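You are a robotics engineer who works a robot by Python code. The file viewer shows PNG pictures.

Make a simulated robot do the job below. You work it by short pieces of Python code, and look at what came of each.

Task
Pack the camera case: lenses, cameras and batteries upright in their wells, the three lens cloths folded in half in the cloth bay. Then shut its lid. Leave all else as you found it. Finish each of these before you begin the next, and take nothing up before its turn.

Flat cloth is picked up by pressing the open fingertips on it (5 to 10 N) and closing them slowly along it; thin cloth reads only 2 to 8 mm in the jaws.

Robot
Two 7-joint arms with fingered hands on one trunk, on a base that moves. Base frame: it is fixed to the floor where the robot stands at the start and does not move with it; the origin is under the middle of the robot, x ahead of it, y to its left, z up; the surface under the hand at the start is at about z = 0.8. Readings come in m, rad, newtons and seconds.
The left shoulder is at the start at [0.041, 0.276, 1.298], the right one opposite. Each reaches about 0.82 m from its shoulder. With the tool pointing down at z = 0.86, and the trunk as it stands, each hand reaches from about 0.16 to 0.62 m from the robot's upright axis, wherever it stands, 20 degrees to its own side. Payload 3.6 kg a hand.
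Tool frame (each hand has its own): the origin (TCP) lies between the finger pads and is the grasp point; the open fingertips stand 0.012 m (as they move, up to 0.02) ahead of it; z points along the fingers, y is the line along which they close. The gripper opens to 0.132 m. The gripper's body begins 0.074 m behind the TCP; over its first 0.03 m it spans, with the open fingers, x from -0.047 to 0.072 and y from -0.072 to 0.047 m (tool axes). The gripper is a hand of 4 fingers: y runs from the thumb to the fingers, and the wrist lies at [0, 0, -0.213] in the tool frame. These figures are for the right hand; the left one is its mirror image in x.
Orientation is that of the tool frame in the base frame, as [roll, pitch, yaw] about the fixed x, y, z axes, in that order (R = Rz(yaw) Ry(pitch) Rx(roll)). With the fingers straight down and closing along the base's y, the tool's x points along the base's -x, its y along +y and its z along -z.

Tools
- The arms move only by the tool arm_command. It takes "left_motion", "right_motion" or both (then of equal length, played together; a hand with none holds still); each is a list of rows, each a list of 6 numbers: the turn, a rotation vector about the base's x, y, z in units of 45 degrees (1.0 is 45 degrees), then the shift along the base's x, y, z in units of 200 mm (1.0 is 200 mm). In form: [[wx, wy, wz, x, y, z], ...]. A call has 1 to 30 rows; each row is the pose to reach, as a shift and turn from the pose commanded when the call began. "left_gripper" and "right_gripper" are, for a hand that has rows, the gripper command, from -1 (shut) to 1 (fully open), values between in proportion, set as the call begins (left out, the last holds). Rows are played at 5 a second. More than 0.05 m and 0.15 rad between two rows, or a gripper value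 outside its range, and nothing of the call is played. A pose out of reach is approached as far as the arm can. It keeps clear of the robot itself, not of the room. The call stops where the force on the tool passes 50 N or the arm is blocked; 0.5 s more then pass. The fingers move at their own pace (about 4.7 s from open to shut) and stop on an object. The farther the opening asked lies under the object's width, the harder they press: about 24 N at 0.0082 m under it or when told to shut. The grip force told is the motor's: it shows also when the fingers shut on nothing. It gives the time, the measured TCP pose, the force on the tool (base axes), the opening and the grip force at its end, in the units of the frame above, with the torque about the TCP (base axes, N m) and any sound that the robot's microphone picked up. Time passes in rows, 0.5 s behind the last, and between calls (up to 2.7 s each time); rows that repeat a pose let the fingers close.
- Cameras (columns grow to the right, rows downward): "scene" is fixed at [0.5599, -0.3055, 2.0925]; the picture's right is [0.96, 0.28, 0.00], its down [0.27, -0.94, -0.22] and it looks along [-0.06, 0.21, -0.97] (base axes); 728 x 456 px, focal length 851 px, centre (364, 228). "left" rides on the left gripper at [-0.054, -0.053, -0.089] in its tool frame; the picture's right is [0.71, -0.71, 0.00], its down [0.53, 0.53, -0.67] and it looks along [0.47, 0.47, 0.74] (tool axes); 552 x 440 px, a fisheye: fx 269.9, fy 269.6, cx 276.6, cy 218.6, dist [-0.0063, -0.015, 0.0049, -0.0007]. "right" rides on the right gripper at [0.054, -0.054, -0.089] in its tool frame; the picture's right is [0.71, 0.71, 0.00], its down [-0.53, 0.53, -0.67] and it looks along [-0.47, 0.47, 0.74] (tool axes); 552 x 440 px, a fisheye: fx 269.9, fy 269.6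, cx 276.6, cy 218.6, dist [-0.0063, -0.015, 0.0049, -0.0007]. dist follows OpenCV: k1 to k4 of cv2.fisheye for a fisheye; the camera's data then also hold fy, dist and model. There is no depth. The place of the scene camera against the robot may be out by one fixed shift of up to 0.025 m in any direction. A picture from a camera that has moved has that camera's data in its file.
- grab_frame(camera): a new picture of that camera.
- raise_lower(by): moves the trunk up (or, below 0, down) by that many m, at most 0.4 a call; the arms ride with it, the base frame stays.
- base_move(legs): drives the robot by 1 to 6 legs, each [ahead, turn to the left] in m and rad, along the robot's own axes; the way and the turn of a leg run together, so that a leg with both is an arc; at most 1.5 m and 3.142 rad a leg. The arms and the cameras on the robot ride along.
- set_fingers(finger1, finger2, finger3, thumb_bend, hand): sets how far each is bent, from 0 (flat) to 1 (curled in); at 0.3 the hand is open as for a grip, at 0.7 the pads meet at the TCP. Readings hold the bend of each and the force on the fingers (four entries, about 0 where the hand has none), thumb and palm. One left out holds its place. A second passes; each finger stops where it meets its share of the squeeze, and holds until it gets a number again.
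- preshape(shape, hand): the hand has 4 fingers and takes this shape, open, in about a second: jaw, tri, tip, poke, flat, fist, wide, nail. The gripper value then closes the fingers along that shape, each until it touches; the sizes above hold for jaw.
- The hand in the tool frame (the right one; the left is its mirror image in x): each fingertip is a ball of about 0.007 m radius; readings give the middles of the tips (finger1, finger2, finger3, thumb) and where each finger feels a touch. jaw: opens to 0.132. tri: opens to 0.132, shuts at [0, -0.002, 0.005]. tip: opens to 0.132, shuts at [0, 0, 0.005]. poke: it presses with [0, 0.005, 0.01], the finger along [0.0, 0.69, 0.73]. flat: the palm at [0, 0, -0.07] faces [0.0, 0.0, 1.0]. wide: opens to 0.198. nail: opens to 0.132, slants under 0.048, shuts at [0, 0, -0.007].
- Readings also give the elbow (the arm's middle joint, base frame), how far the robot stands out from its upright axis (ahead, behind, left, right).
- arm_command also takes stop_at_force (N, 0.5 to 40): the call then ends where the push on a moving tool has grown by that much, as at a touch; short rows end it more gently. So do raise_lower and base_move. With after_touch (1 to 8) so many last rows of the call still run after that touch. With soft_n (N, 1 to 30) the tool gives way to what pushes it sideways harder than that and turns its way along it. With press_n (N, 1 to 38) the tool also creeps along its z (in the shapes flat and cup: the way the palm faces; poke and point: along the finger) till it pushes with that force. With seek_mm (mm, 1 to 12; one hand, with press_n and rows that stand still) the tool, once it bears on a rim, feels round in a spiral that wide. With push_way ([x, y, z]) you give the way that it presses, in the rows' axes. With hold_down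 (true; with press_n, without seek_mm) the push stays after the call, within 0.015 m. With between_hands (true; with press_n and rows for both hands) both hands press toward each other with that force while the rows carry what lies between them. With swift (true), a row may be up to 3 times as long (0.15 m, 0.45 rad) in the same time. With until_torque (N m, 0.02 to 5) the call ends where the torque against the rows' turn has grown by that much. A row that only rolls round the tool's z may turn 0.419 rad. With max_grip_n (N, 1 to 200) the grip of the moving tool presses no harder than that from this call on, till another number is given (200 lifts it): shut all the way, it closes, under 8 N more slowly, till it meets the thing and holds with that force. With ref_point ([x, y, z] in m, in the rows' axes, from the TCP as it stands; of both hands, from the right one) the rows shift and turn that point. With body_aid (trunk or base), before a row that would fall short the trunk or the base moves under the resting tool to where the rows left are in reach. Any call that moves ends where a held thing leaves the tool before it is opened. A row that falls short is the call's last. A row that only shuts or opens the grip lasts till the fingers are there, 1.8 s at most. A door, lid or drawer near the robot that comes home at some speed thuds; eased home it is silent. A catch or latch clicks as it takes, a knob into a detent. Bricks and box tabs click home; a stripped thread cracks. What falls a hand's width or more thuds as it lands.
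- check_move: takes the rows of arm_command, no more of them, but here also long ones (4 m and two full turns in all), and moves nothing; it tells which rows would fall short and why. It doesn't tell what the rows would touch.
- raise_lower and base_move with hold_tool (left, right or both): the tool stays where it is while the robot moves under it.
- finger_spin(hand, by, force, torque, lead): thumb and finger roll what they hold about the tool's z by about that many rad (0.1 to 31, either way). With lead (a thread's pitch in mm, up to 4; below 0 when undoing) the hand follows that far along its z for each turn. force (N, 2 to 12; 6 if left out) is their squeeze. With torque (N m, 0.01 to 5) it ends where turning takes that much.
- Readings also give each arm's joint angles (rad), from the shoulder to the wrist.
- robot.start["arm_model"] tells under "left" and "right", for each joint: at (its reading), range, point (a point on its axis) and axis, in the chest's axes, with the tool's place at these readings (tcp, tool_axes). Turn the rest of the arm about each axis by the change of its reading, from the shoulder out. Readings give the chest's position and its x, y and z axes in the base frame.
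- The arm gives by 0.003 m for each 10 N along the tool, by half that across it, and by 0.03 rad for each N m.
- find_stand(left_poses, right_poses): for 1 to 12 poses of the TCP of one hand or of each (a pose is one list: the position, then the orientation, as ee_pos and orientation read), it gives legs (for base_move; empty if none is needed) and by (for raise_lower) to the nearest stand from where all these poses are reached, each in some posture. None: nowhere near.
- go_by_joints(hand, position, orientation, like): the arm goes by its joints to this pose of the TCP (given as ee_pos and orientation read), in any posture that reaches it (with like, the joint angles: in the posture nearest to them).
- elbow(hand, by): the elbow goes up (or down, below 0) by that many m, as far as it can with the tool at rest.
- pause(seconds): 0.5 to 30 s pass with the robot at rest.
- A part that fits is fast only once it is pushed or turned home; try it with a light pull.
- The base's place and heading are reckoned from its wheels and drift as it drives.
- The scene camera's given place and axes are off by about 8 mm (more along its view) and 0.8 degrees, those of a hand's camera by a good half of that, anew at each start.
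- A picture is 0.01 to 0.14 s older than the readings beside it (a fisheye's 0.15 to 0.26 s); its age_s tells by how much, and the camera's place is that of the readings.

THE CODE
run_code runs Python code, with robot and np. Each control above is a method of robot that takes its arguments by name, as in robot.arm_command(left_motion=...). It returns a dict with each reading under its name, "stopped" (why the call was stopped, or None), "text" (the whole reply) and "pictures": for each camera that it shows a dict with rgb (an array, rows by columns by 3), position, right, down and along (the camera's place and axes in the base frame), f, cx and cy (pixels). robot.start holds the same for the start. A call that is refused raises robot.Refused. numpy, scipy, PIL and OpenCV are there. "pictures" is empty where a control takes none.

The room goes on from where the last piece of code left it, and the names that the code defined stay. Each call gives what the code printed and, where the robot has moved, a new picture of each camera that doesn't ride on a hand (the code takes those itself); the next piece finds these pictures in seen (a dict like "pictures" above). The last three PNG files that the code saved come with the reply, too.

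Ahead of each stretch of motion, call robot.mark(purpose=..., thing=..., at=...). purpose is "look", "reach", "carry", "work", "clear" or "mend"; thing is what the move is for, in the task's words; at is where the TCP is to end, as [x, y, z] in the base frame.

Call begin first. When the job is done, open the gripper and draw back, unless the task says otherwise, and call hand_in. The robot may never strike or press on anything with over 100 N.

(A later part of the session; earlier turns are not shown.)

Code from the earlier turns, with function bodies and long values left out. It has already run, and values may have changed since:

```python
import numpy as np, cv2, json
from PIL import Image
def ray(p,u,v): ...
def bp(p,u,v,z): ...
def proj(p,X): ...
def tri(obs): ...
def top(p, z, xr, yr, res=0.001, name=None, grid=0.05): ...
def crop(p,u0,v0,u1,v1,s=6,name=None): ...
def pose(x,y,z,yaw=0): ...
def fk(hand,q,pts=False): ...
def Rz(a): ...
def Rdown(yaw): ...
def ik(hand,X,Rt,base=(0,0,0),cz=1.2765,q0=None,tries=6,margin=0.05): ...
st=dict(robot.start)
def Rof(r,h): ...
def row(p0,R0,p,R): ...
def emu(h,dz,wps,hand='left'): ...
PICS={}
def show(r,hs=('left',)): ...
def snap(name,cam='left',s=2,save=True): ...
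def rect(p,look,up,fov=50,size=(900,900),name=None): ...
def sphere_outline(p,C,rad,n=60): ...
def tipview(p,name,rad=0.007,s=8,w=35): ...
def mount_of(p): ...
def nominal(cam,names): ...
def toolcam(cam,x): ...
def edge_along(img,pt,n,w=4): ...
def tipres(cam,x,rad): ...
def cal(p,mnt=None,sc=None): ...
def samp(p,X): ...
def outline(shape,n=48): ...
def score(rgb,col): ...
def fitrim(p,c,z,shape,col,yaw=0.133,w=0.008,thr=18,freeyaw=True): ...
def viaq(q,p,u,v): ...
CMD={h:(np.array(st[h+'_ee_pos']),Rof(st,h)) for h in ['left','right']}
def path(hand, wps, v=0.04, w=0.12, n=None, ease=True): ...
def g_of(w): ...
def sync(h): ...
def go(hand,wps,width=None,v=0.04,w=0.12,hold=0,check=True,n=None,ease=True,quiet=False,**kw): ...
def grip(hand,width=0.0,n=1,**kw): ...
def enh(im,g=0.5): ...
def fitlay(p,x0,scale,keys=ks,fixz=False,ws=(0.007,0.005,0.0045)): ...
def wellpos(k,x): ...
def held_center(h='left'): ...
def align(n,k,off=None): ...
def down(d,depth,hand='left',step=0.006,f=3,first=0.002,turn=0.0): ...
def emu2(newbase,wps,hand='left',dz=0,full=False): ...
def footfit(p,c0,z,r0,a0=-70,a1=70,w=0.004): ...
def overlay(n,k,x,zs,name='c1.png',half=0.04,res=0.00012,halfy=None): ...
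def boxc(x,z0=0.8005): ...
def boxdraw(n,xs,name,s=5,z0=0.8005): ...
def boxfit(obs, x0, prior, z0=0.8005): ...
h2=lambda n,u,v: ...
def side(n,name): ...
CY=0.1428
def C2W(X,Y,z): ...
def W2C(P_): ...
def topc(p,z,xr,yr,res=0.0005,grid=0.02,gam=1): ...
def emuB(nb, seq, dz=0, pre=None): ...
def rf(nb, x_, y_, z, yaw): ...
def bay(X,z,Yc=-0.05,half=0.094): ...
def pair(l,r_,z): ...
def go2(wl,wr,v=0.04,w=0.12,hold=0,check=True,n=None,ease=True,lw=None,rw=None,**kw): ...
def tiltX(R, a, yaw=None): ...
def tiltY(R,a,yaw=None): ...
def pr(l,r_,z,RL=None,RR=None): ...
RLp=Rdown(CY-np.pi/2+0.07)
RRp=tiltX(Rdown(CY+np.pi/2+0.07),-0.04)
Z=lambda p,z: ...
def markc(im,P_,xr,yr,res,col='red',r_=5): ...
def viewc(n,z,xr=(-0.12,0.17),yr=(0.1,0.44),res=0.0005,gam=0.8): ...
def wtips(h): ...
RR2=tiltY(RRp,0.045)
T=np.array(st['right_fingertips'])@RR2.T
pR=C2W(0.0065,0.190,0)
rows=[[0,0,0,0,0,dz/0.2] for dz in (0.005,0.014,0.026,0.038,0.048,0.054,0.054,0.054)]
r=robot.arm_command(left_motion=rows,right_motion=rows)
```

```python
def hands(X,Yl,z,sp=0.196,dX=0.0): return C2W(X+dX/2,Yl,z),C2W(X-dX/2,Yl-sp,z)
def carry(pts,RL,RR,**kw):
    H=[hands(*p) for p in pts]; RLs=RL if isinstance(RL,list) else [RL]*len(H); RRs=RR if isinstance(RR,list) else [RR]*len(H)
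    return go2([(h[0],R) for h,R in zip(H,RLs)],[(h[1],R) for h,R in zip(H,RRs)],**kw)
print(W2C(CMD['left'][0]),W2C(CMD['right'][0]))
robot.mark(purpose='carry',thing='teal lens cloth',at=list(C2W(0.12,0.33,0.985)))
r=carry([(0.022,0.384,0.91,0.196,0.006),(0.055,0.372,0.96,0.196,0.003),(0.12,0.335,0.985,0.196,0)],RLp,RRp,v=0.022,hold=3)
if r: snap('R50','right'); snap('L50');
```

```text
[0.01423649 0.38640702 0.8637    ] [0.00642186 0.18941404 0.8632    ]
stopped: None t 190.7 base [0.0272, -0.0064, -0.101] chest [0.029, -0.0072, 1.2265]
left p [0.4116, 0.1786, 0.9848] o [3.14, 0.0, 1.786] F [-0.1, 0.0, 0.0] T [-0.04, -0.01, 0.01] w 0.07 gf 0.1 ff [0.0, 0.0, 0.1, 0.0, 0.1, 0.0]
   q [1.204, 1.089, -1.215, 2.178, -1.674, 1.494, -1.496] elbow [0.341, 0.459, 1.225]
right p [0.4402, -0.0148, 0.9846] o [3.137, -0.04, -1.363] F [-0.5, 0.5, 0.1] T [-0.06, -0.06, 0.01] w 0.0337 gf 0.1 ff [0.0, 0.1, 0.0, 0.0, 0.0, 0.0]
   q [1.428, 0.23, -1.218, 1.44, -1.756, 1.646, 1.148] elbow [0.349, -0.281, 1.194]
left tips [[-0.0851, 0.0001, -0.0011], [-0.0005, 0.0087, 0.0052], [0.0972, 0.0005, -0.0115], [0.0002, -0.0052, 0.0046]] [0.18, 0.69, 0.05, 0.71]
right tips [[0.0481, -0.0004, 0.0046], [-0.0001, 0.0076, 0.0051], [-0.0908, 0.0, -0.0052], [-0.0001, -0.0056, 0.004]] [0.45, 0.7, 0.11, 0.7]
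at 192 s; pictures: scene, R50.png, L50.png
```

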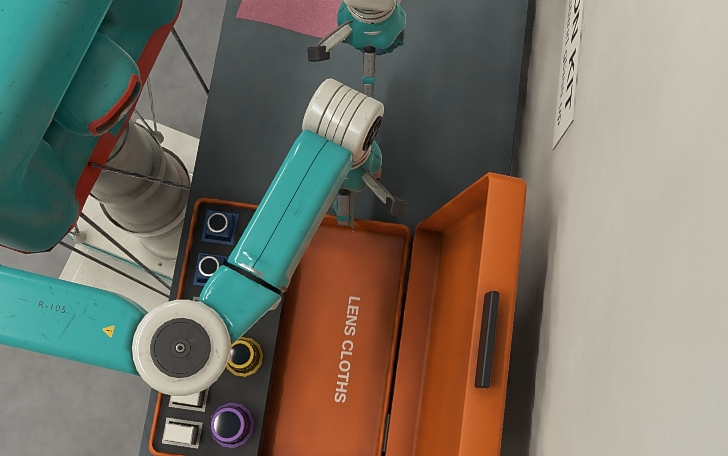

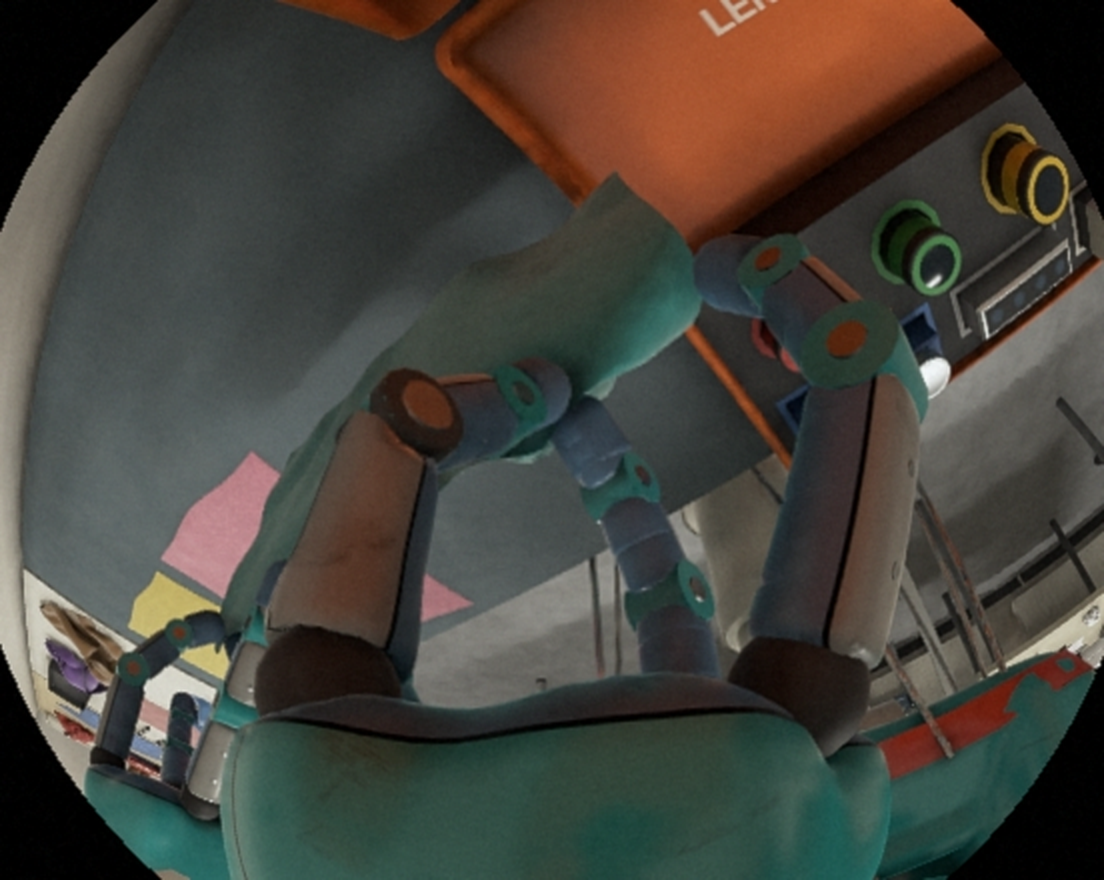

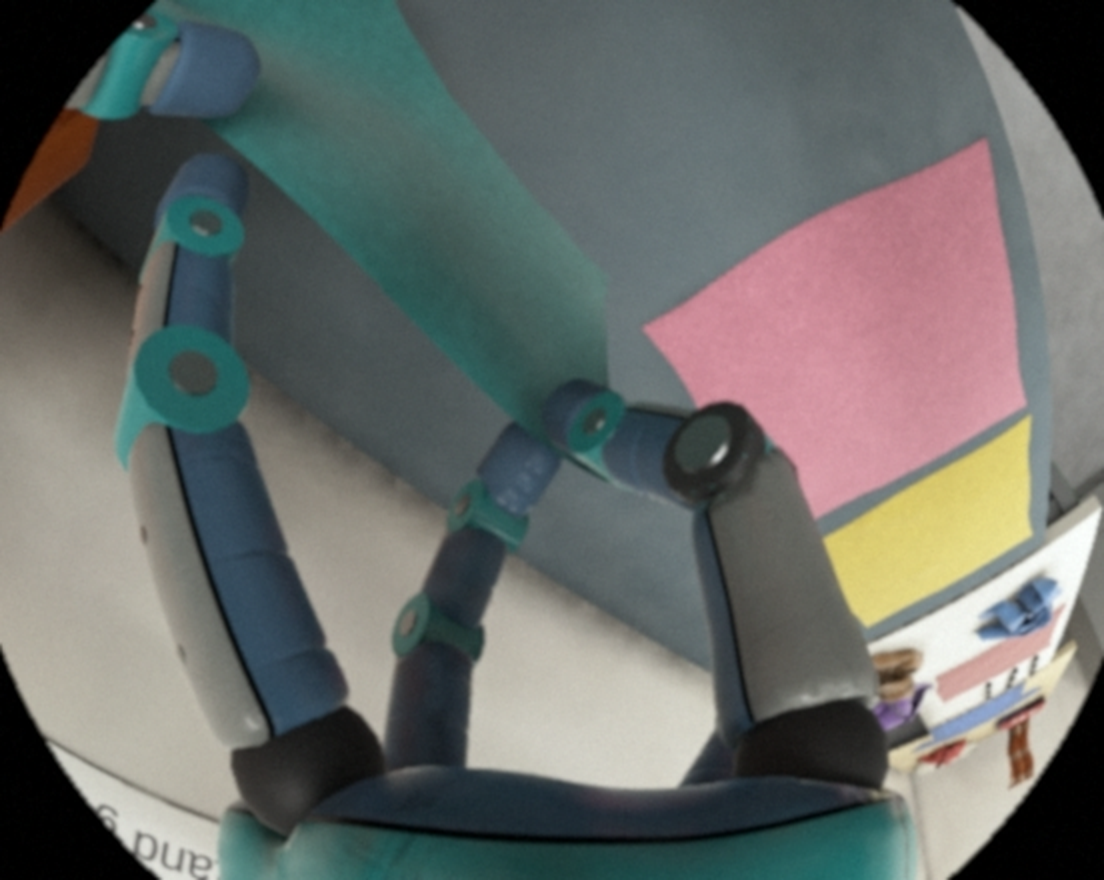

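```python
def atplane(n,u,v,X):
    p=cal(n); d=ray(p,u/2,v/2); nx=np.array([np.cos(CY),np.sin(CY),0]); t=(X-W2C(p['position'])[0])/(d@nx); return W2C(p['position']+t*d).round(3)
print([atplane('L50',608,283,X) for X in (0.11,0.12)],[atplane('R50',615,173,X) for X in (0.13,0.145,0.16)])
r=robot.set_fingers(finger3=0.5,hand='left')
robot.mark(purpose='carry',thing='teal lens cloth',at=list(C2W(0.19,0.05,0.94)))
r=carry([(0.125,0.22,0.995,0.196),(0.135,0.08,0.99,0.196),(0.165,0.05,0.965,0.196),(0.19,0.05,0.945,0.196)],RLp,RRp,v=0.028,hold=3)
if r: snap('R51','right'); snap('L51');
```

```text
[array([0.11 , 0.35 , 0.894]), array([0.12 , 0.369, 0.851])] [array([0.13 , 0.098, 0.89 ]), array([0.145, 0.097, 0.947]), array([0.16 , 0.095, 1.004])]
stopped: None t 199.6 base [0.0272, -0.0064, -0.101] chest [0.0287, -0.0074, 1.2273]
left p [0.5222, -0.0928, 0.9437] o [3.138, -0.002, 1.784] F [-0.4, 0.0, 0.2] T [-0.01, -0.07, 0.0] w 0.07 gf 0.0 ff [0.1, 0.0, 0.0, 0.1, 0.0, 0.0]
   q [1.463, 0.115, -1.309, 0.932, -1.7, 1.461, -1.74] elbow [0.3861, 0.161, 1.194]
right p [0.5498, -0.2865, 0.9447] o [3.142, -0.043, -1.363] F [-0.5, 0.5, -0.1] T [-0.08, -0.04, 0.02] w 0.0337 gf 0.1 ff [0.0, 0.0, 0.1, 0.1, 0.0, 0.0]
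   q [1.232, 0.716, -1.173, 1.29, -1.777, 1.518, 0.489] elbow [0.3069, -0.4391, 1.1851]
left tips [[-0.0851, 0.0001, -0.0011], [-0.0005, 0.0087, 0.0052], [0.0399, -0.0002, 0.0045], [0.0002, -0.0052, 0.0046]] [0.18, 0.7, 0.5, 0.7]
right tips [[0.0481, -0.0004, 0.0046], [-0.0001, 0.0076, 0.0051], [-0.0908, 0.0, -0.0052], [0.0002, -0.0061, 0.005]] [0.45, 0.7, 0.11, 0.7]
at 200 s; pictures: scene, R51.png, L51.png
```

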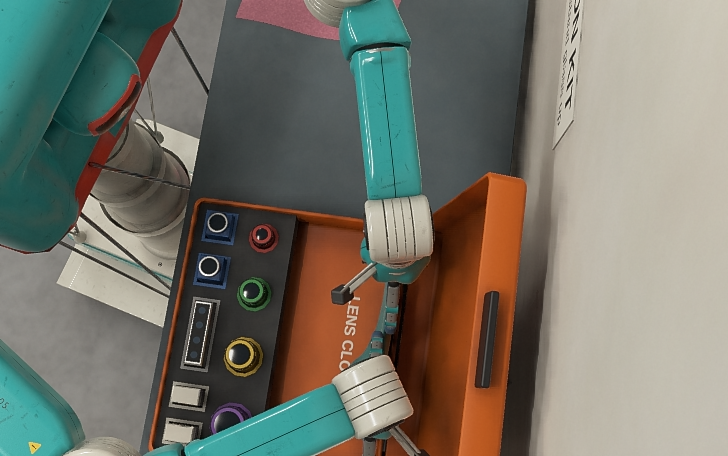

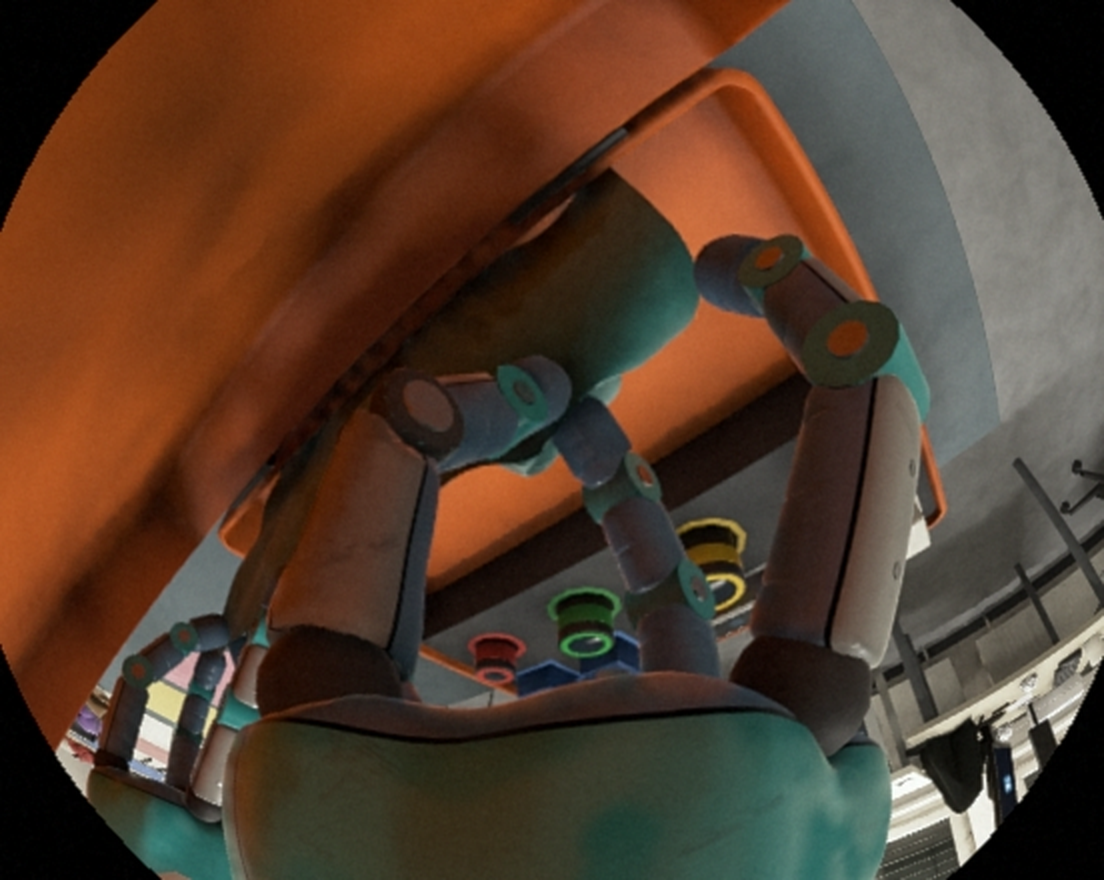

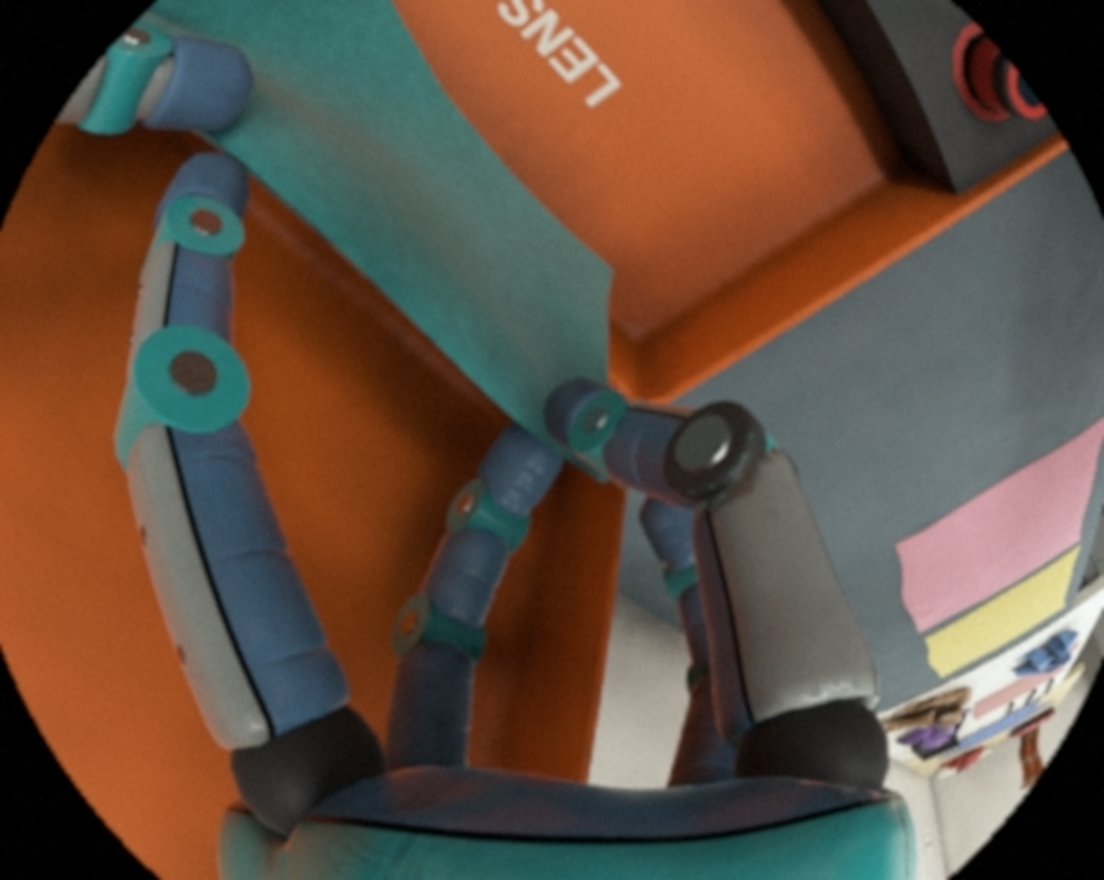

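```python
robot.mark(purpose='carry',thing='teal lens cloth',at=list(C2W(0.083,0.05,0.832)))
r=carry([(0.185,0.05,0.928),(0.168,0.05,0.910),(0.14,0.05,0.886),(0.11,0.05,0.858),(0.083,0.05,0.832)],RLp,RRp,v=0.013,hold=2,stop_at_force=None) if False else carry([(0.185,0.05,0.928),(0.168,0.05,0.910),(0.14,0.05,0.886),(0.11,0.05,0.858),(0.083,0.05,0.832)],RLp,RRp,v=0.013,hold=2)
if r: snap('R52','right'); snap('L52'); snap('S52','scene',save=False)
```

```text
stopped: None t 204.2 base [0.0272, -0.0064, -0.101] chest [0.0284, -0.0072, 1.2273]
left p [0.4156, -0.1086, 0.8317] o [3.138, 0.0, 1.784] F [-0.1, -0.2, 0.1] T [0.03, 0.0, 0.02] w 0.07 gf 0.1 ff [0.0, 0.0, 0.1, 0.0, 0.0, 0.0]
   q [1.272, 0.059, -1.48, 1.189, -1.864, 1.312, -1.421] elbow [0.3679, 0.1649, 1.1289]
right p [0.4428, -0.3016, 0.8318] o [3.141, -0.04, -1.361] F [-0.5, 0.4, 0.2] T [-0.07, -0.04, 0.0] w 0.0337 gf 0.1 ff [0.0, 0.0, 0.1, 0.0, 0.0, 0.0]
   q [0.956, 0.86, -1.262, 1.665, -1.963, 1.339, 0.703] elbow [0.248, -0.4931, 1.13]
left tips [[-0.0851, 0.0001, -0.0011], [-0.0005, 0.0087, 0.0052], [0.0399, -0.0002, 0.0045], [0.0002, -0.0052, 0.0046]] [0.18, 0.7, 0.5, 0.7]
right tips [[0.0481, -0.0004, 0.0046], [-0.0001, 0.0076, 0.0051], [-0.0908, 0.0, -0.0052], [0.0002, -0.0061, 0.005]] [0.45, 0.7, 0.11, 0.7]
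at 205 s; pictures: scene, R52.png, L52.png
```

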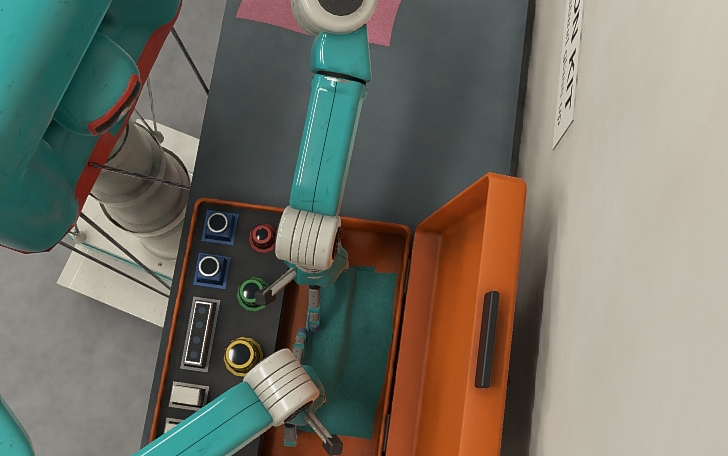

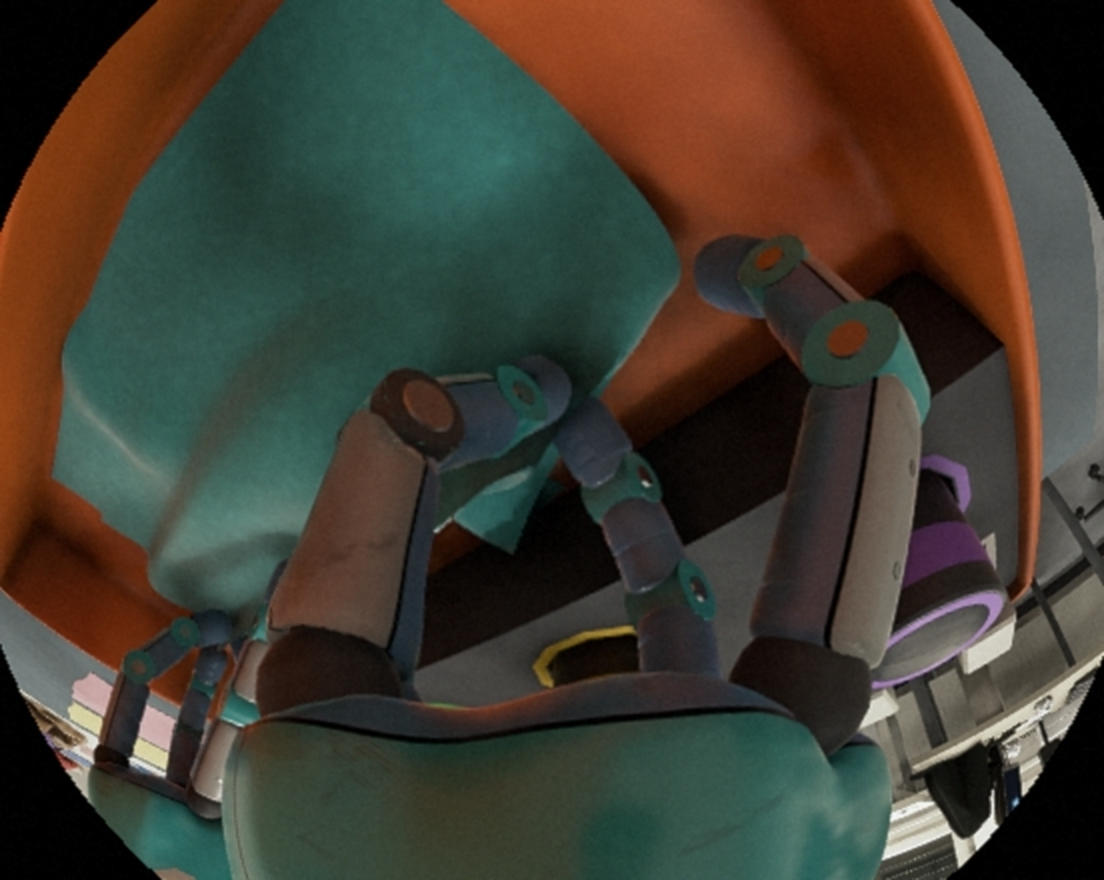

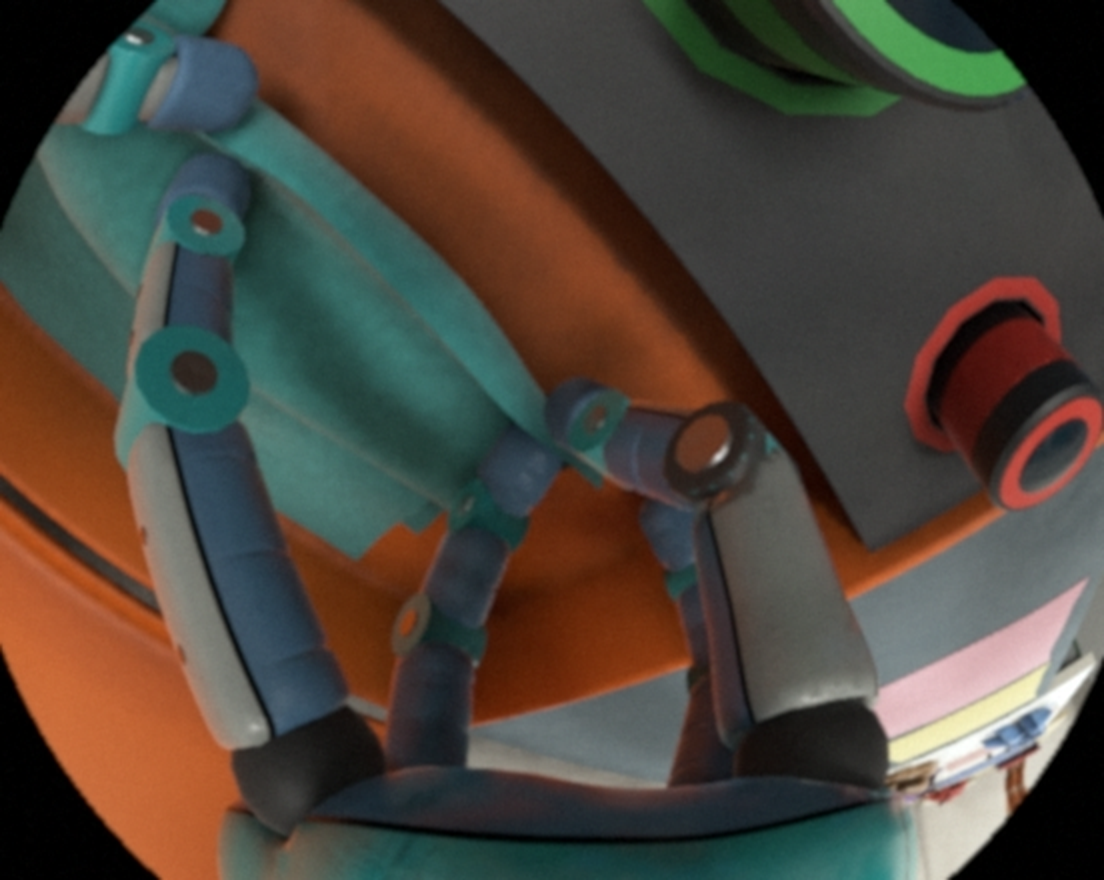

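```python
xr,yr=(0.02,0.23),(-0.25,0.13)
Image.fromarray(np.vstack([viewc('S52',0.807,xr,yr,0.0004,0.6),viewc('R52',0.807,xr,yr,0.0004,0.55)])).save('c1.png')
def cropg(n,u0,v0,u1,v1,s,g=0.6):
    p=dict(PICS[n]); p['rgb']=(255*(p['rgb']/255.)**g).astype(np.uint8); return np.array(crop(p,u0,v0,u1,v1,s))
Image.fromarray(np.vstack([np.hstack([cropg('R49',190,100,380,290,3),cropg('R50',190,100,380,290,3)]),np.hstack([cropg('R51',190,100,380,290,3),cropg('R52',190,100,380,290,3)])])).save('c2.png')
Image.fromarray(cropg('L52',0,0,330,300,4)).save('c3.png')
```

```text
at 205 s; pictures: c1.png, c2.png, c3.png
```

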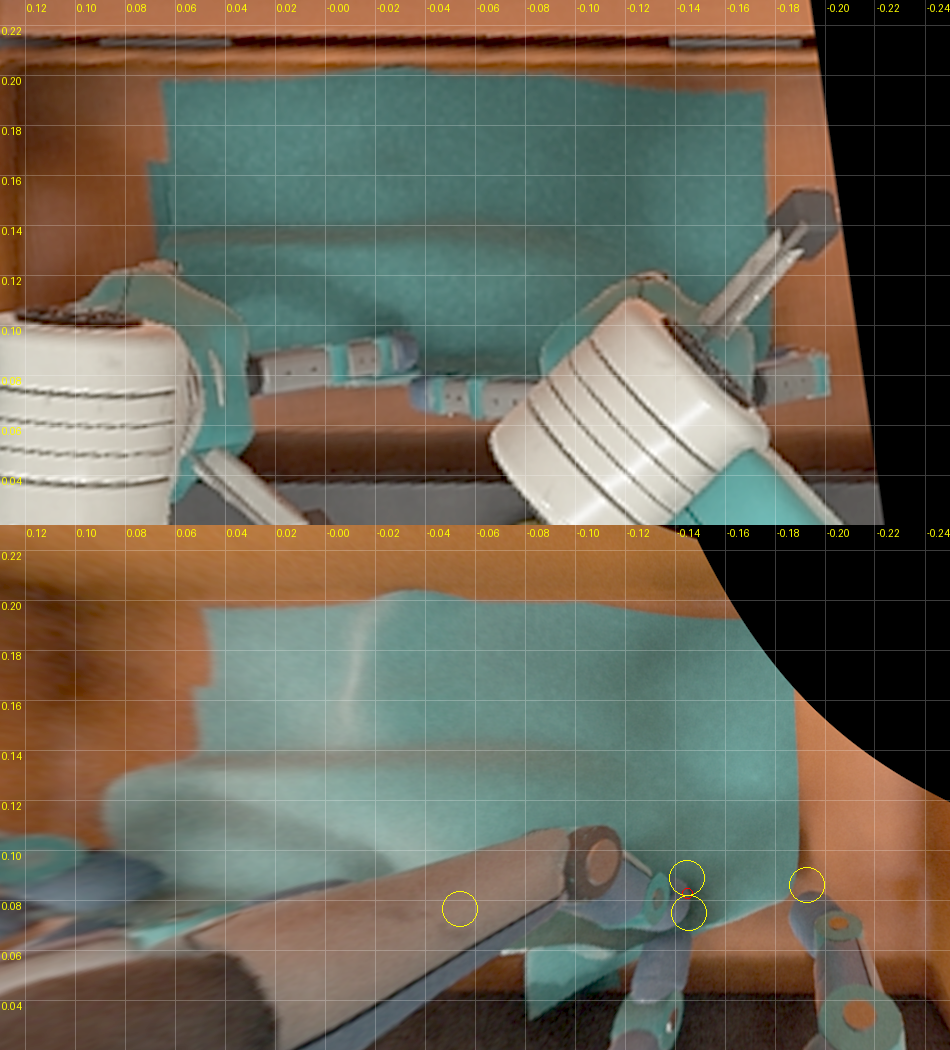

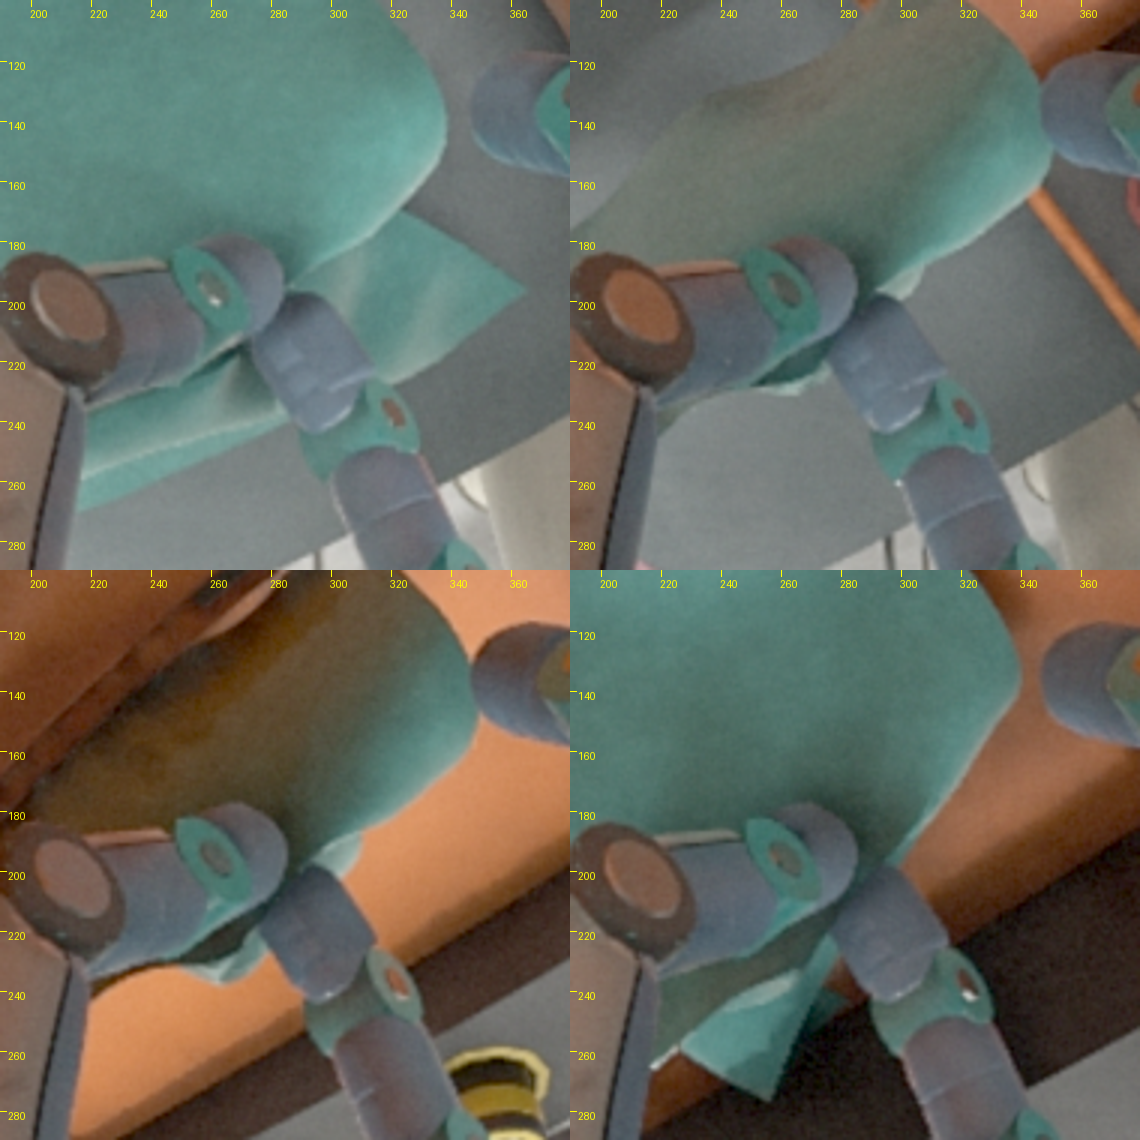

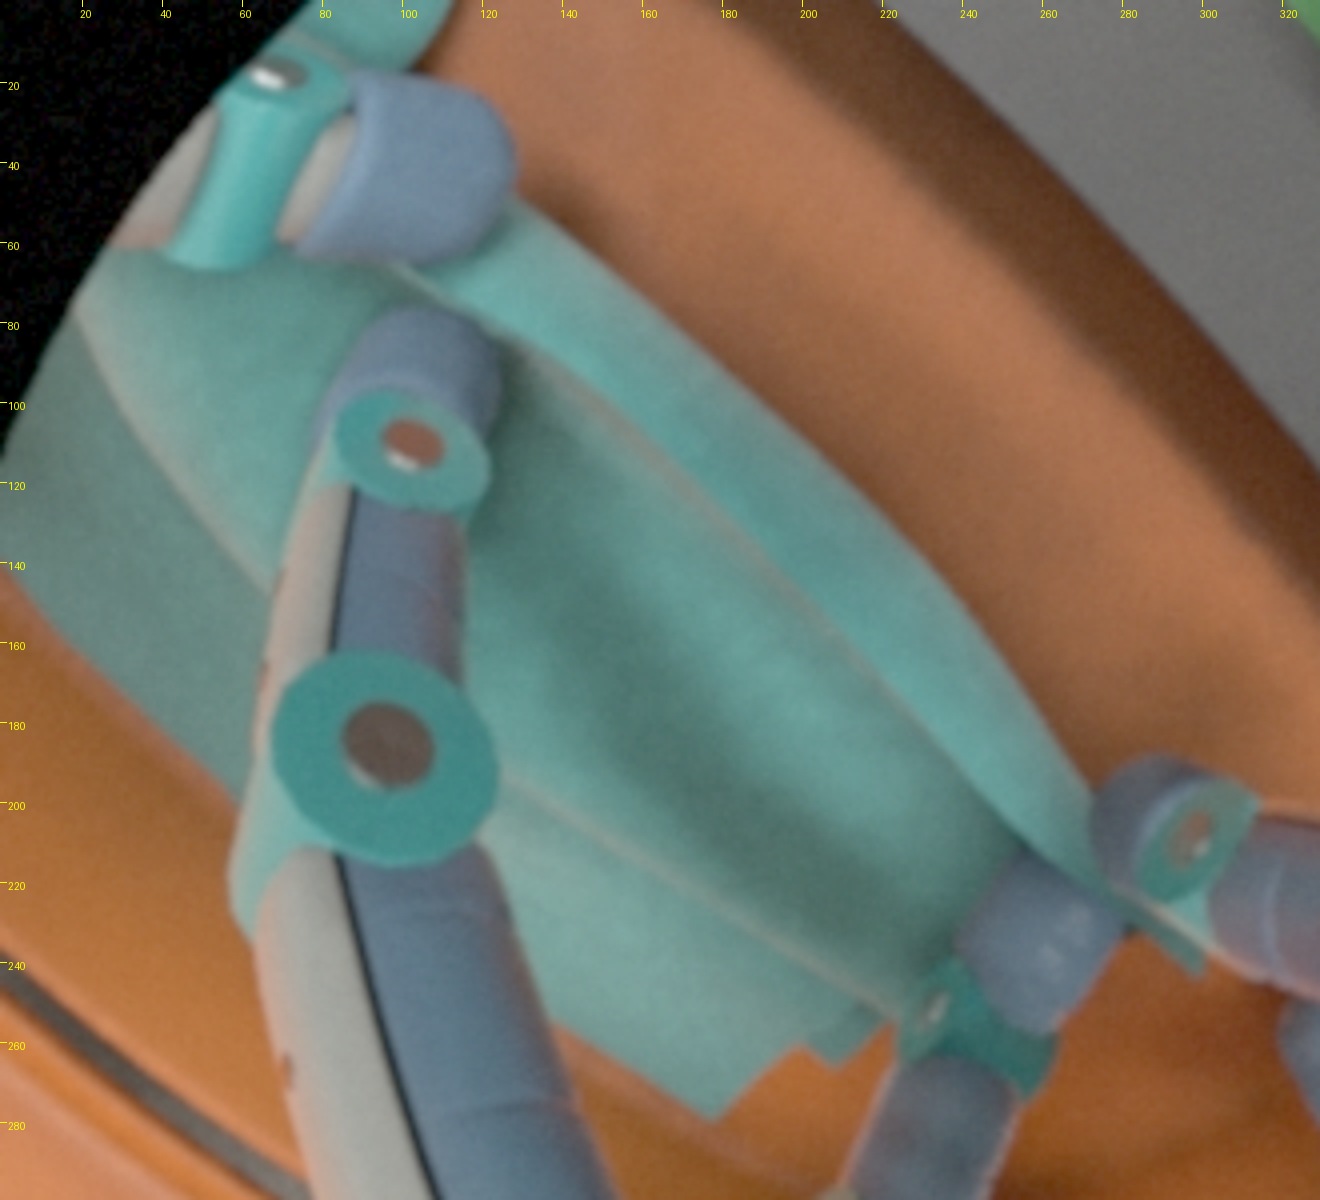

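```python
robot.mark(purpose='mend',thing='teal lens cloth',at=list(C2W(0.055,0.05,0.95)))
r=carry([(0.078,0.05,0.87),(0.064,0.05,0.92),(0.056,0.05,0.952)],RLp,RRp,v=0.018,hold=3)
if r: snap('R53','right'); snap('L53'); snap('S53','scene',save=False)
```

```text
stopped: None t 207.6 base [0.0272, -0.0064, -0.101] chest [0.0285, -0.0071, 1.2254]
left p [0.389, -0.1125, 0.9518] o [3.138, -0.002, 1.784] F [-0.2, -0.1, 0.0] T [0.0, -0.03, 0.01] w 0.07 gf 0.1 ff [0.0, 0.0, 0.0, 0.1, 0.1, 0.1]
   q [1.44, 0.157, -1.33, 1.473, -1.745, 1.517, -1.248] elbow [0.3901, 0.1758, 1.188]
right p [0.4166, -0.306, 0.952] o [3.141, -0.039, -1.363] F [-0.4, 0.5, 0.1] T [-0.08, -0.05, 0.0] w 0.0337 gf 0.0 ff [0.2, 0.1, 0.0, 0.1, 0.0, 0.0]
   q [1.079, 1.049, -1.136, 1.96, -1.773, 1.531, 0.805] elbow [0.2369, -0.526, 1.1909]
left tips [[-0.0851, 0.0001, -0.0011], [-0.0005, 0.0087, 0.0052], [0.0399, -0.0002, 0.0045], [0.0002, -0.0052, 0.0046]] [0.18, 0.7, 0.5, 0.7]
right tips [[0.0481, -0.0004, 0.0046], [-0.0001, 0.0076, 0.0051], [-0.0908, 0.0, -0.0052], [0.0002, -0.0061, 0.005]] [0.45, 0.7, 0.11, 0.7]
at 209 s; pictures: scene, R53.png, L53.png
```

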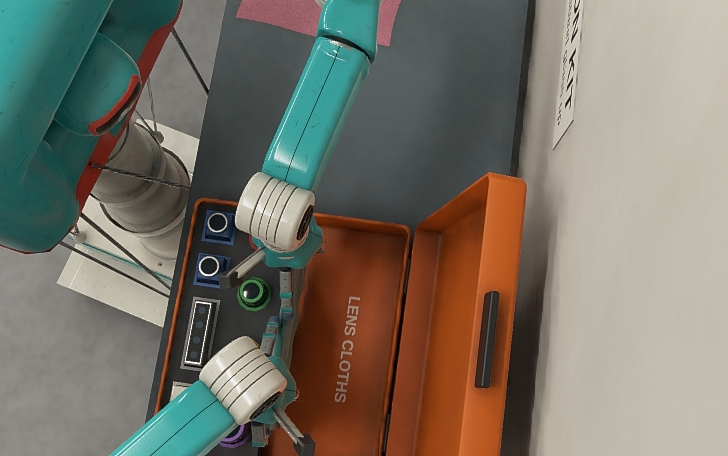

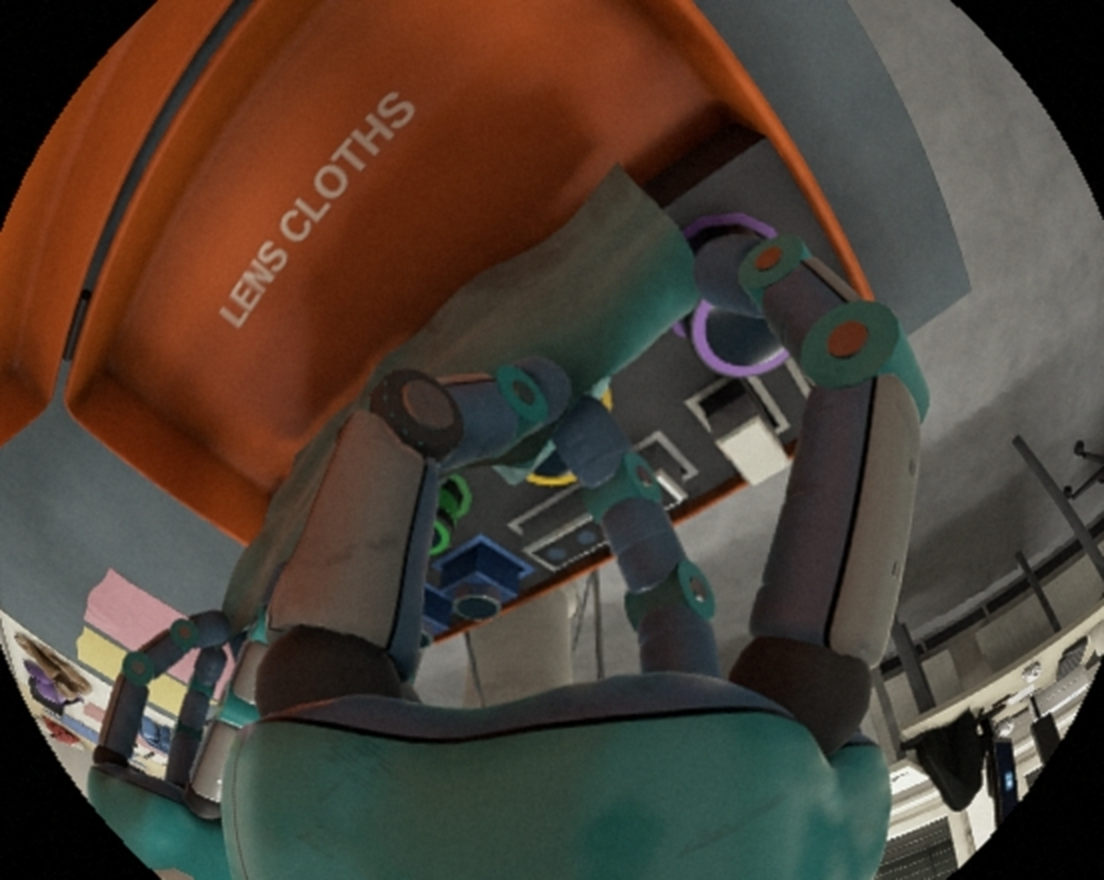

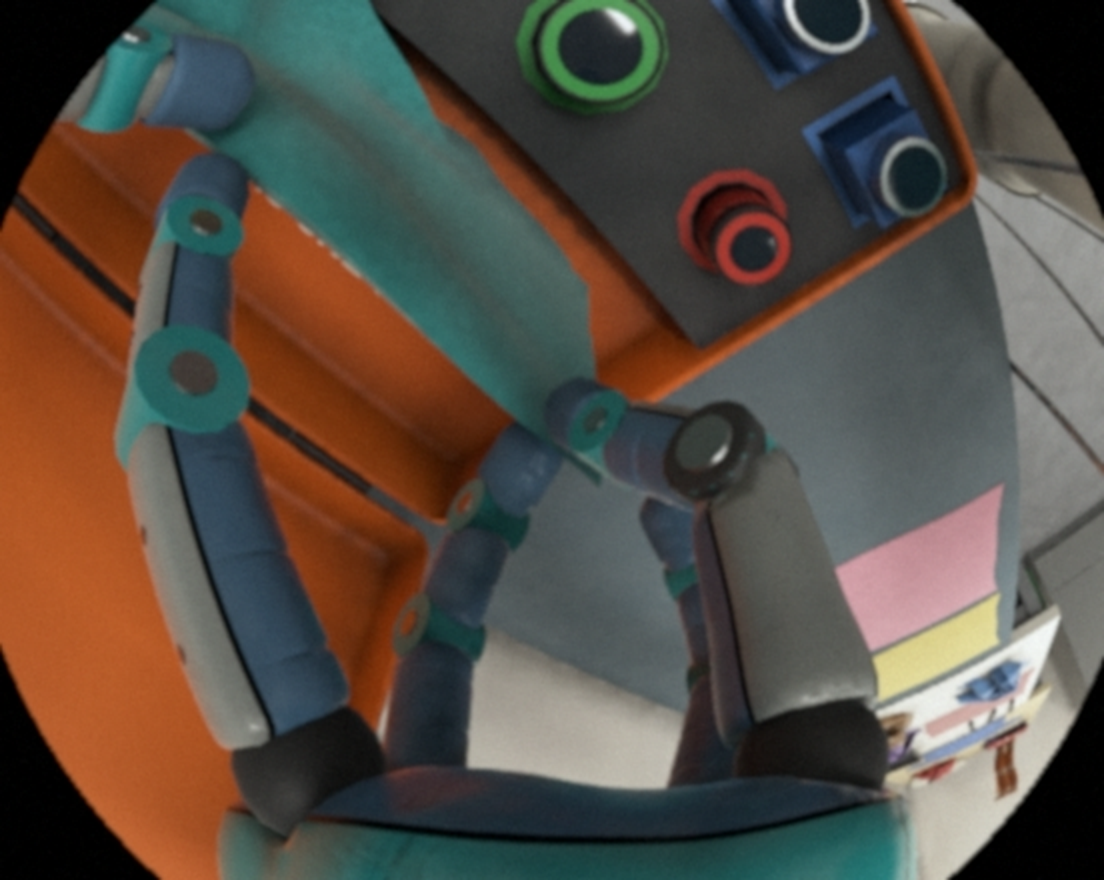

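```python
snap('c0s',cam='scene'); snap('c0l',cam='left'); snap('c0r',cam='right')
```

```text
at 213 s; pictures: c0s.png, c0l.png, c0r.png
```

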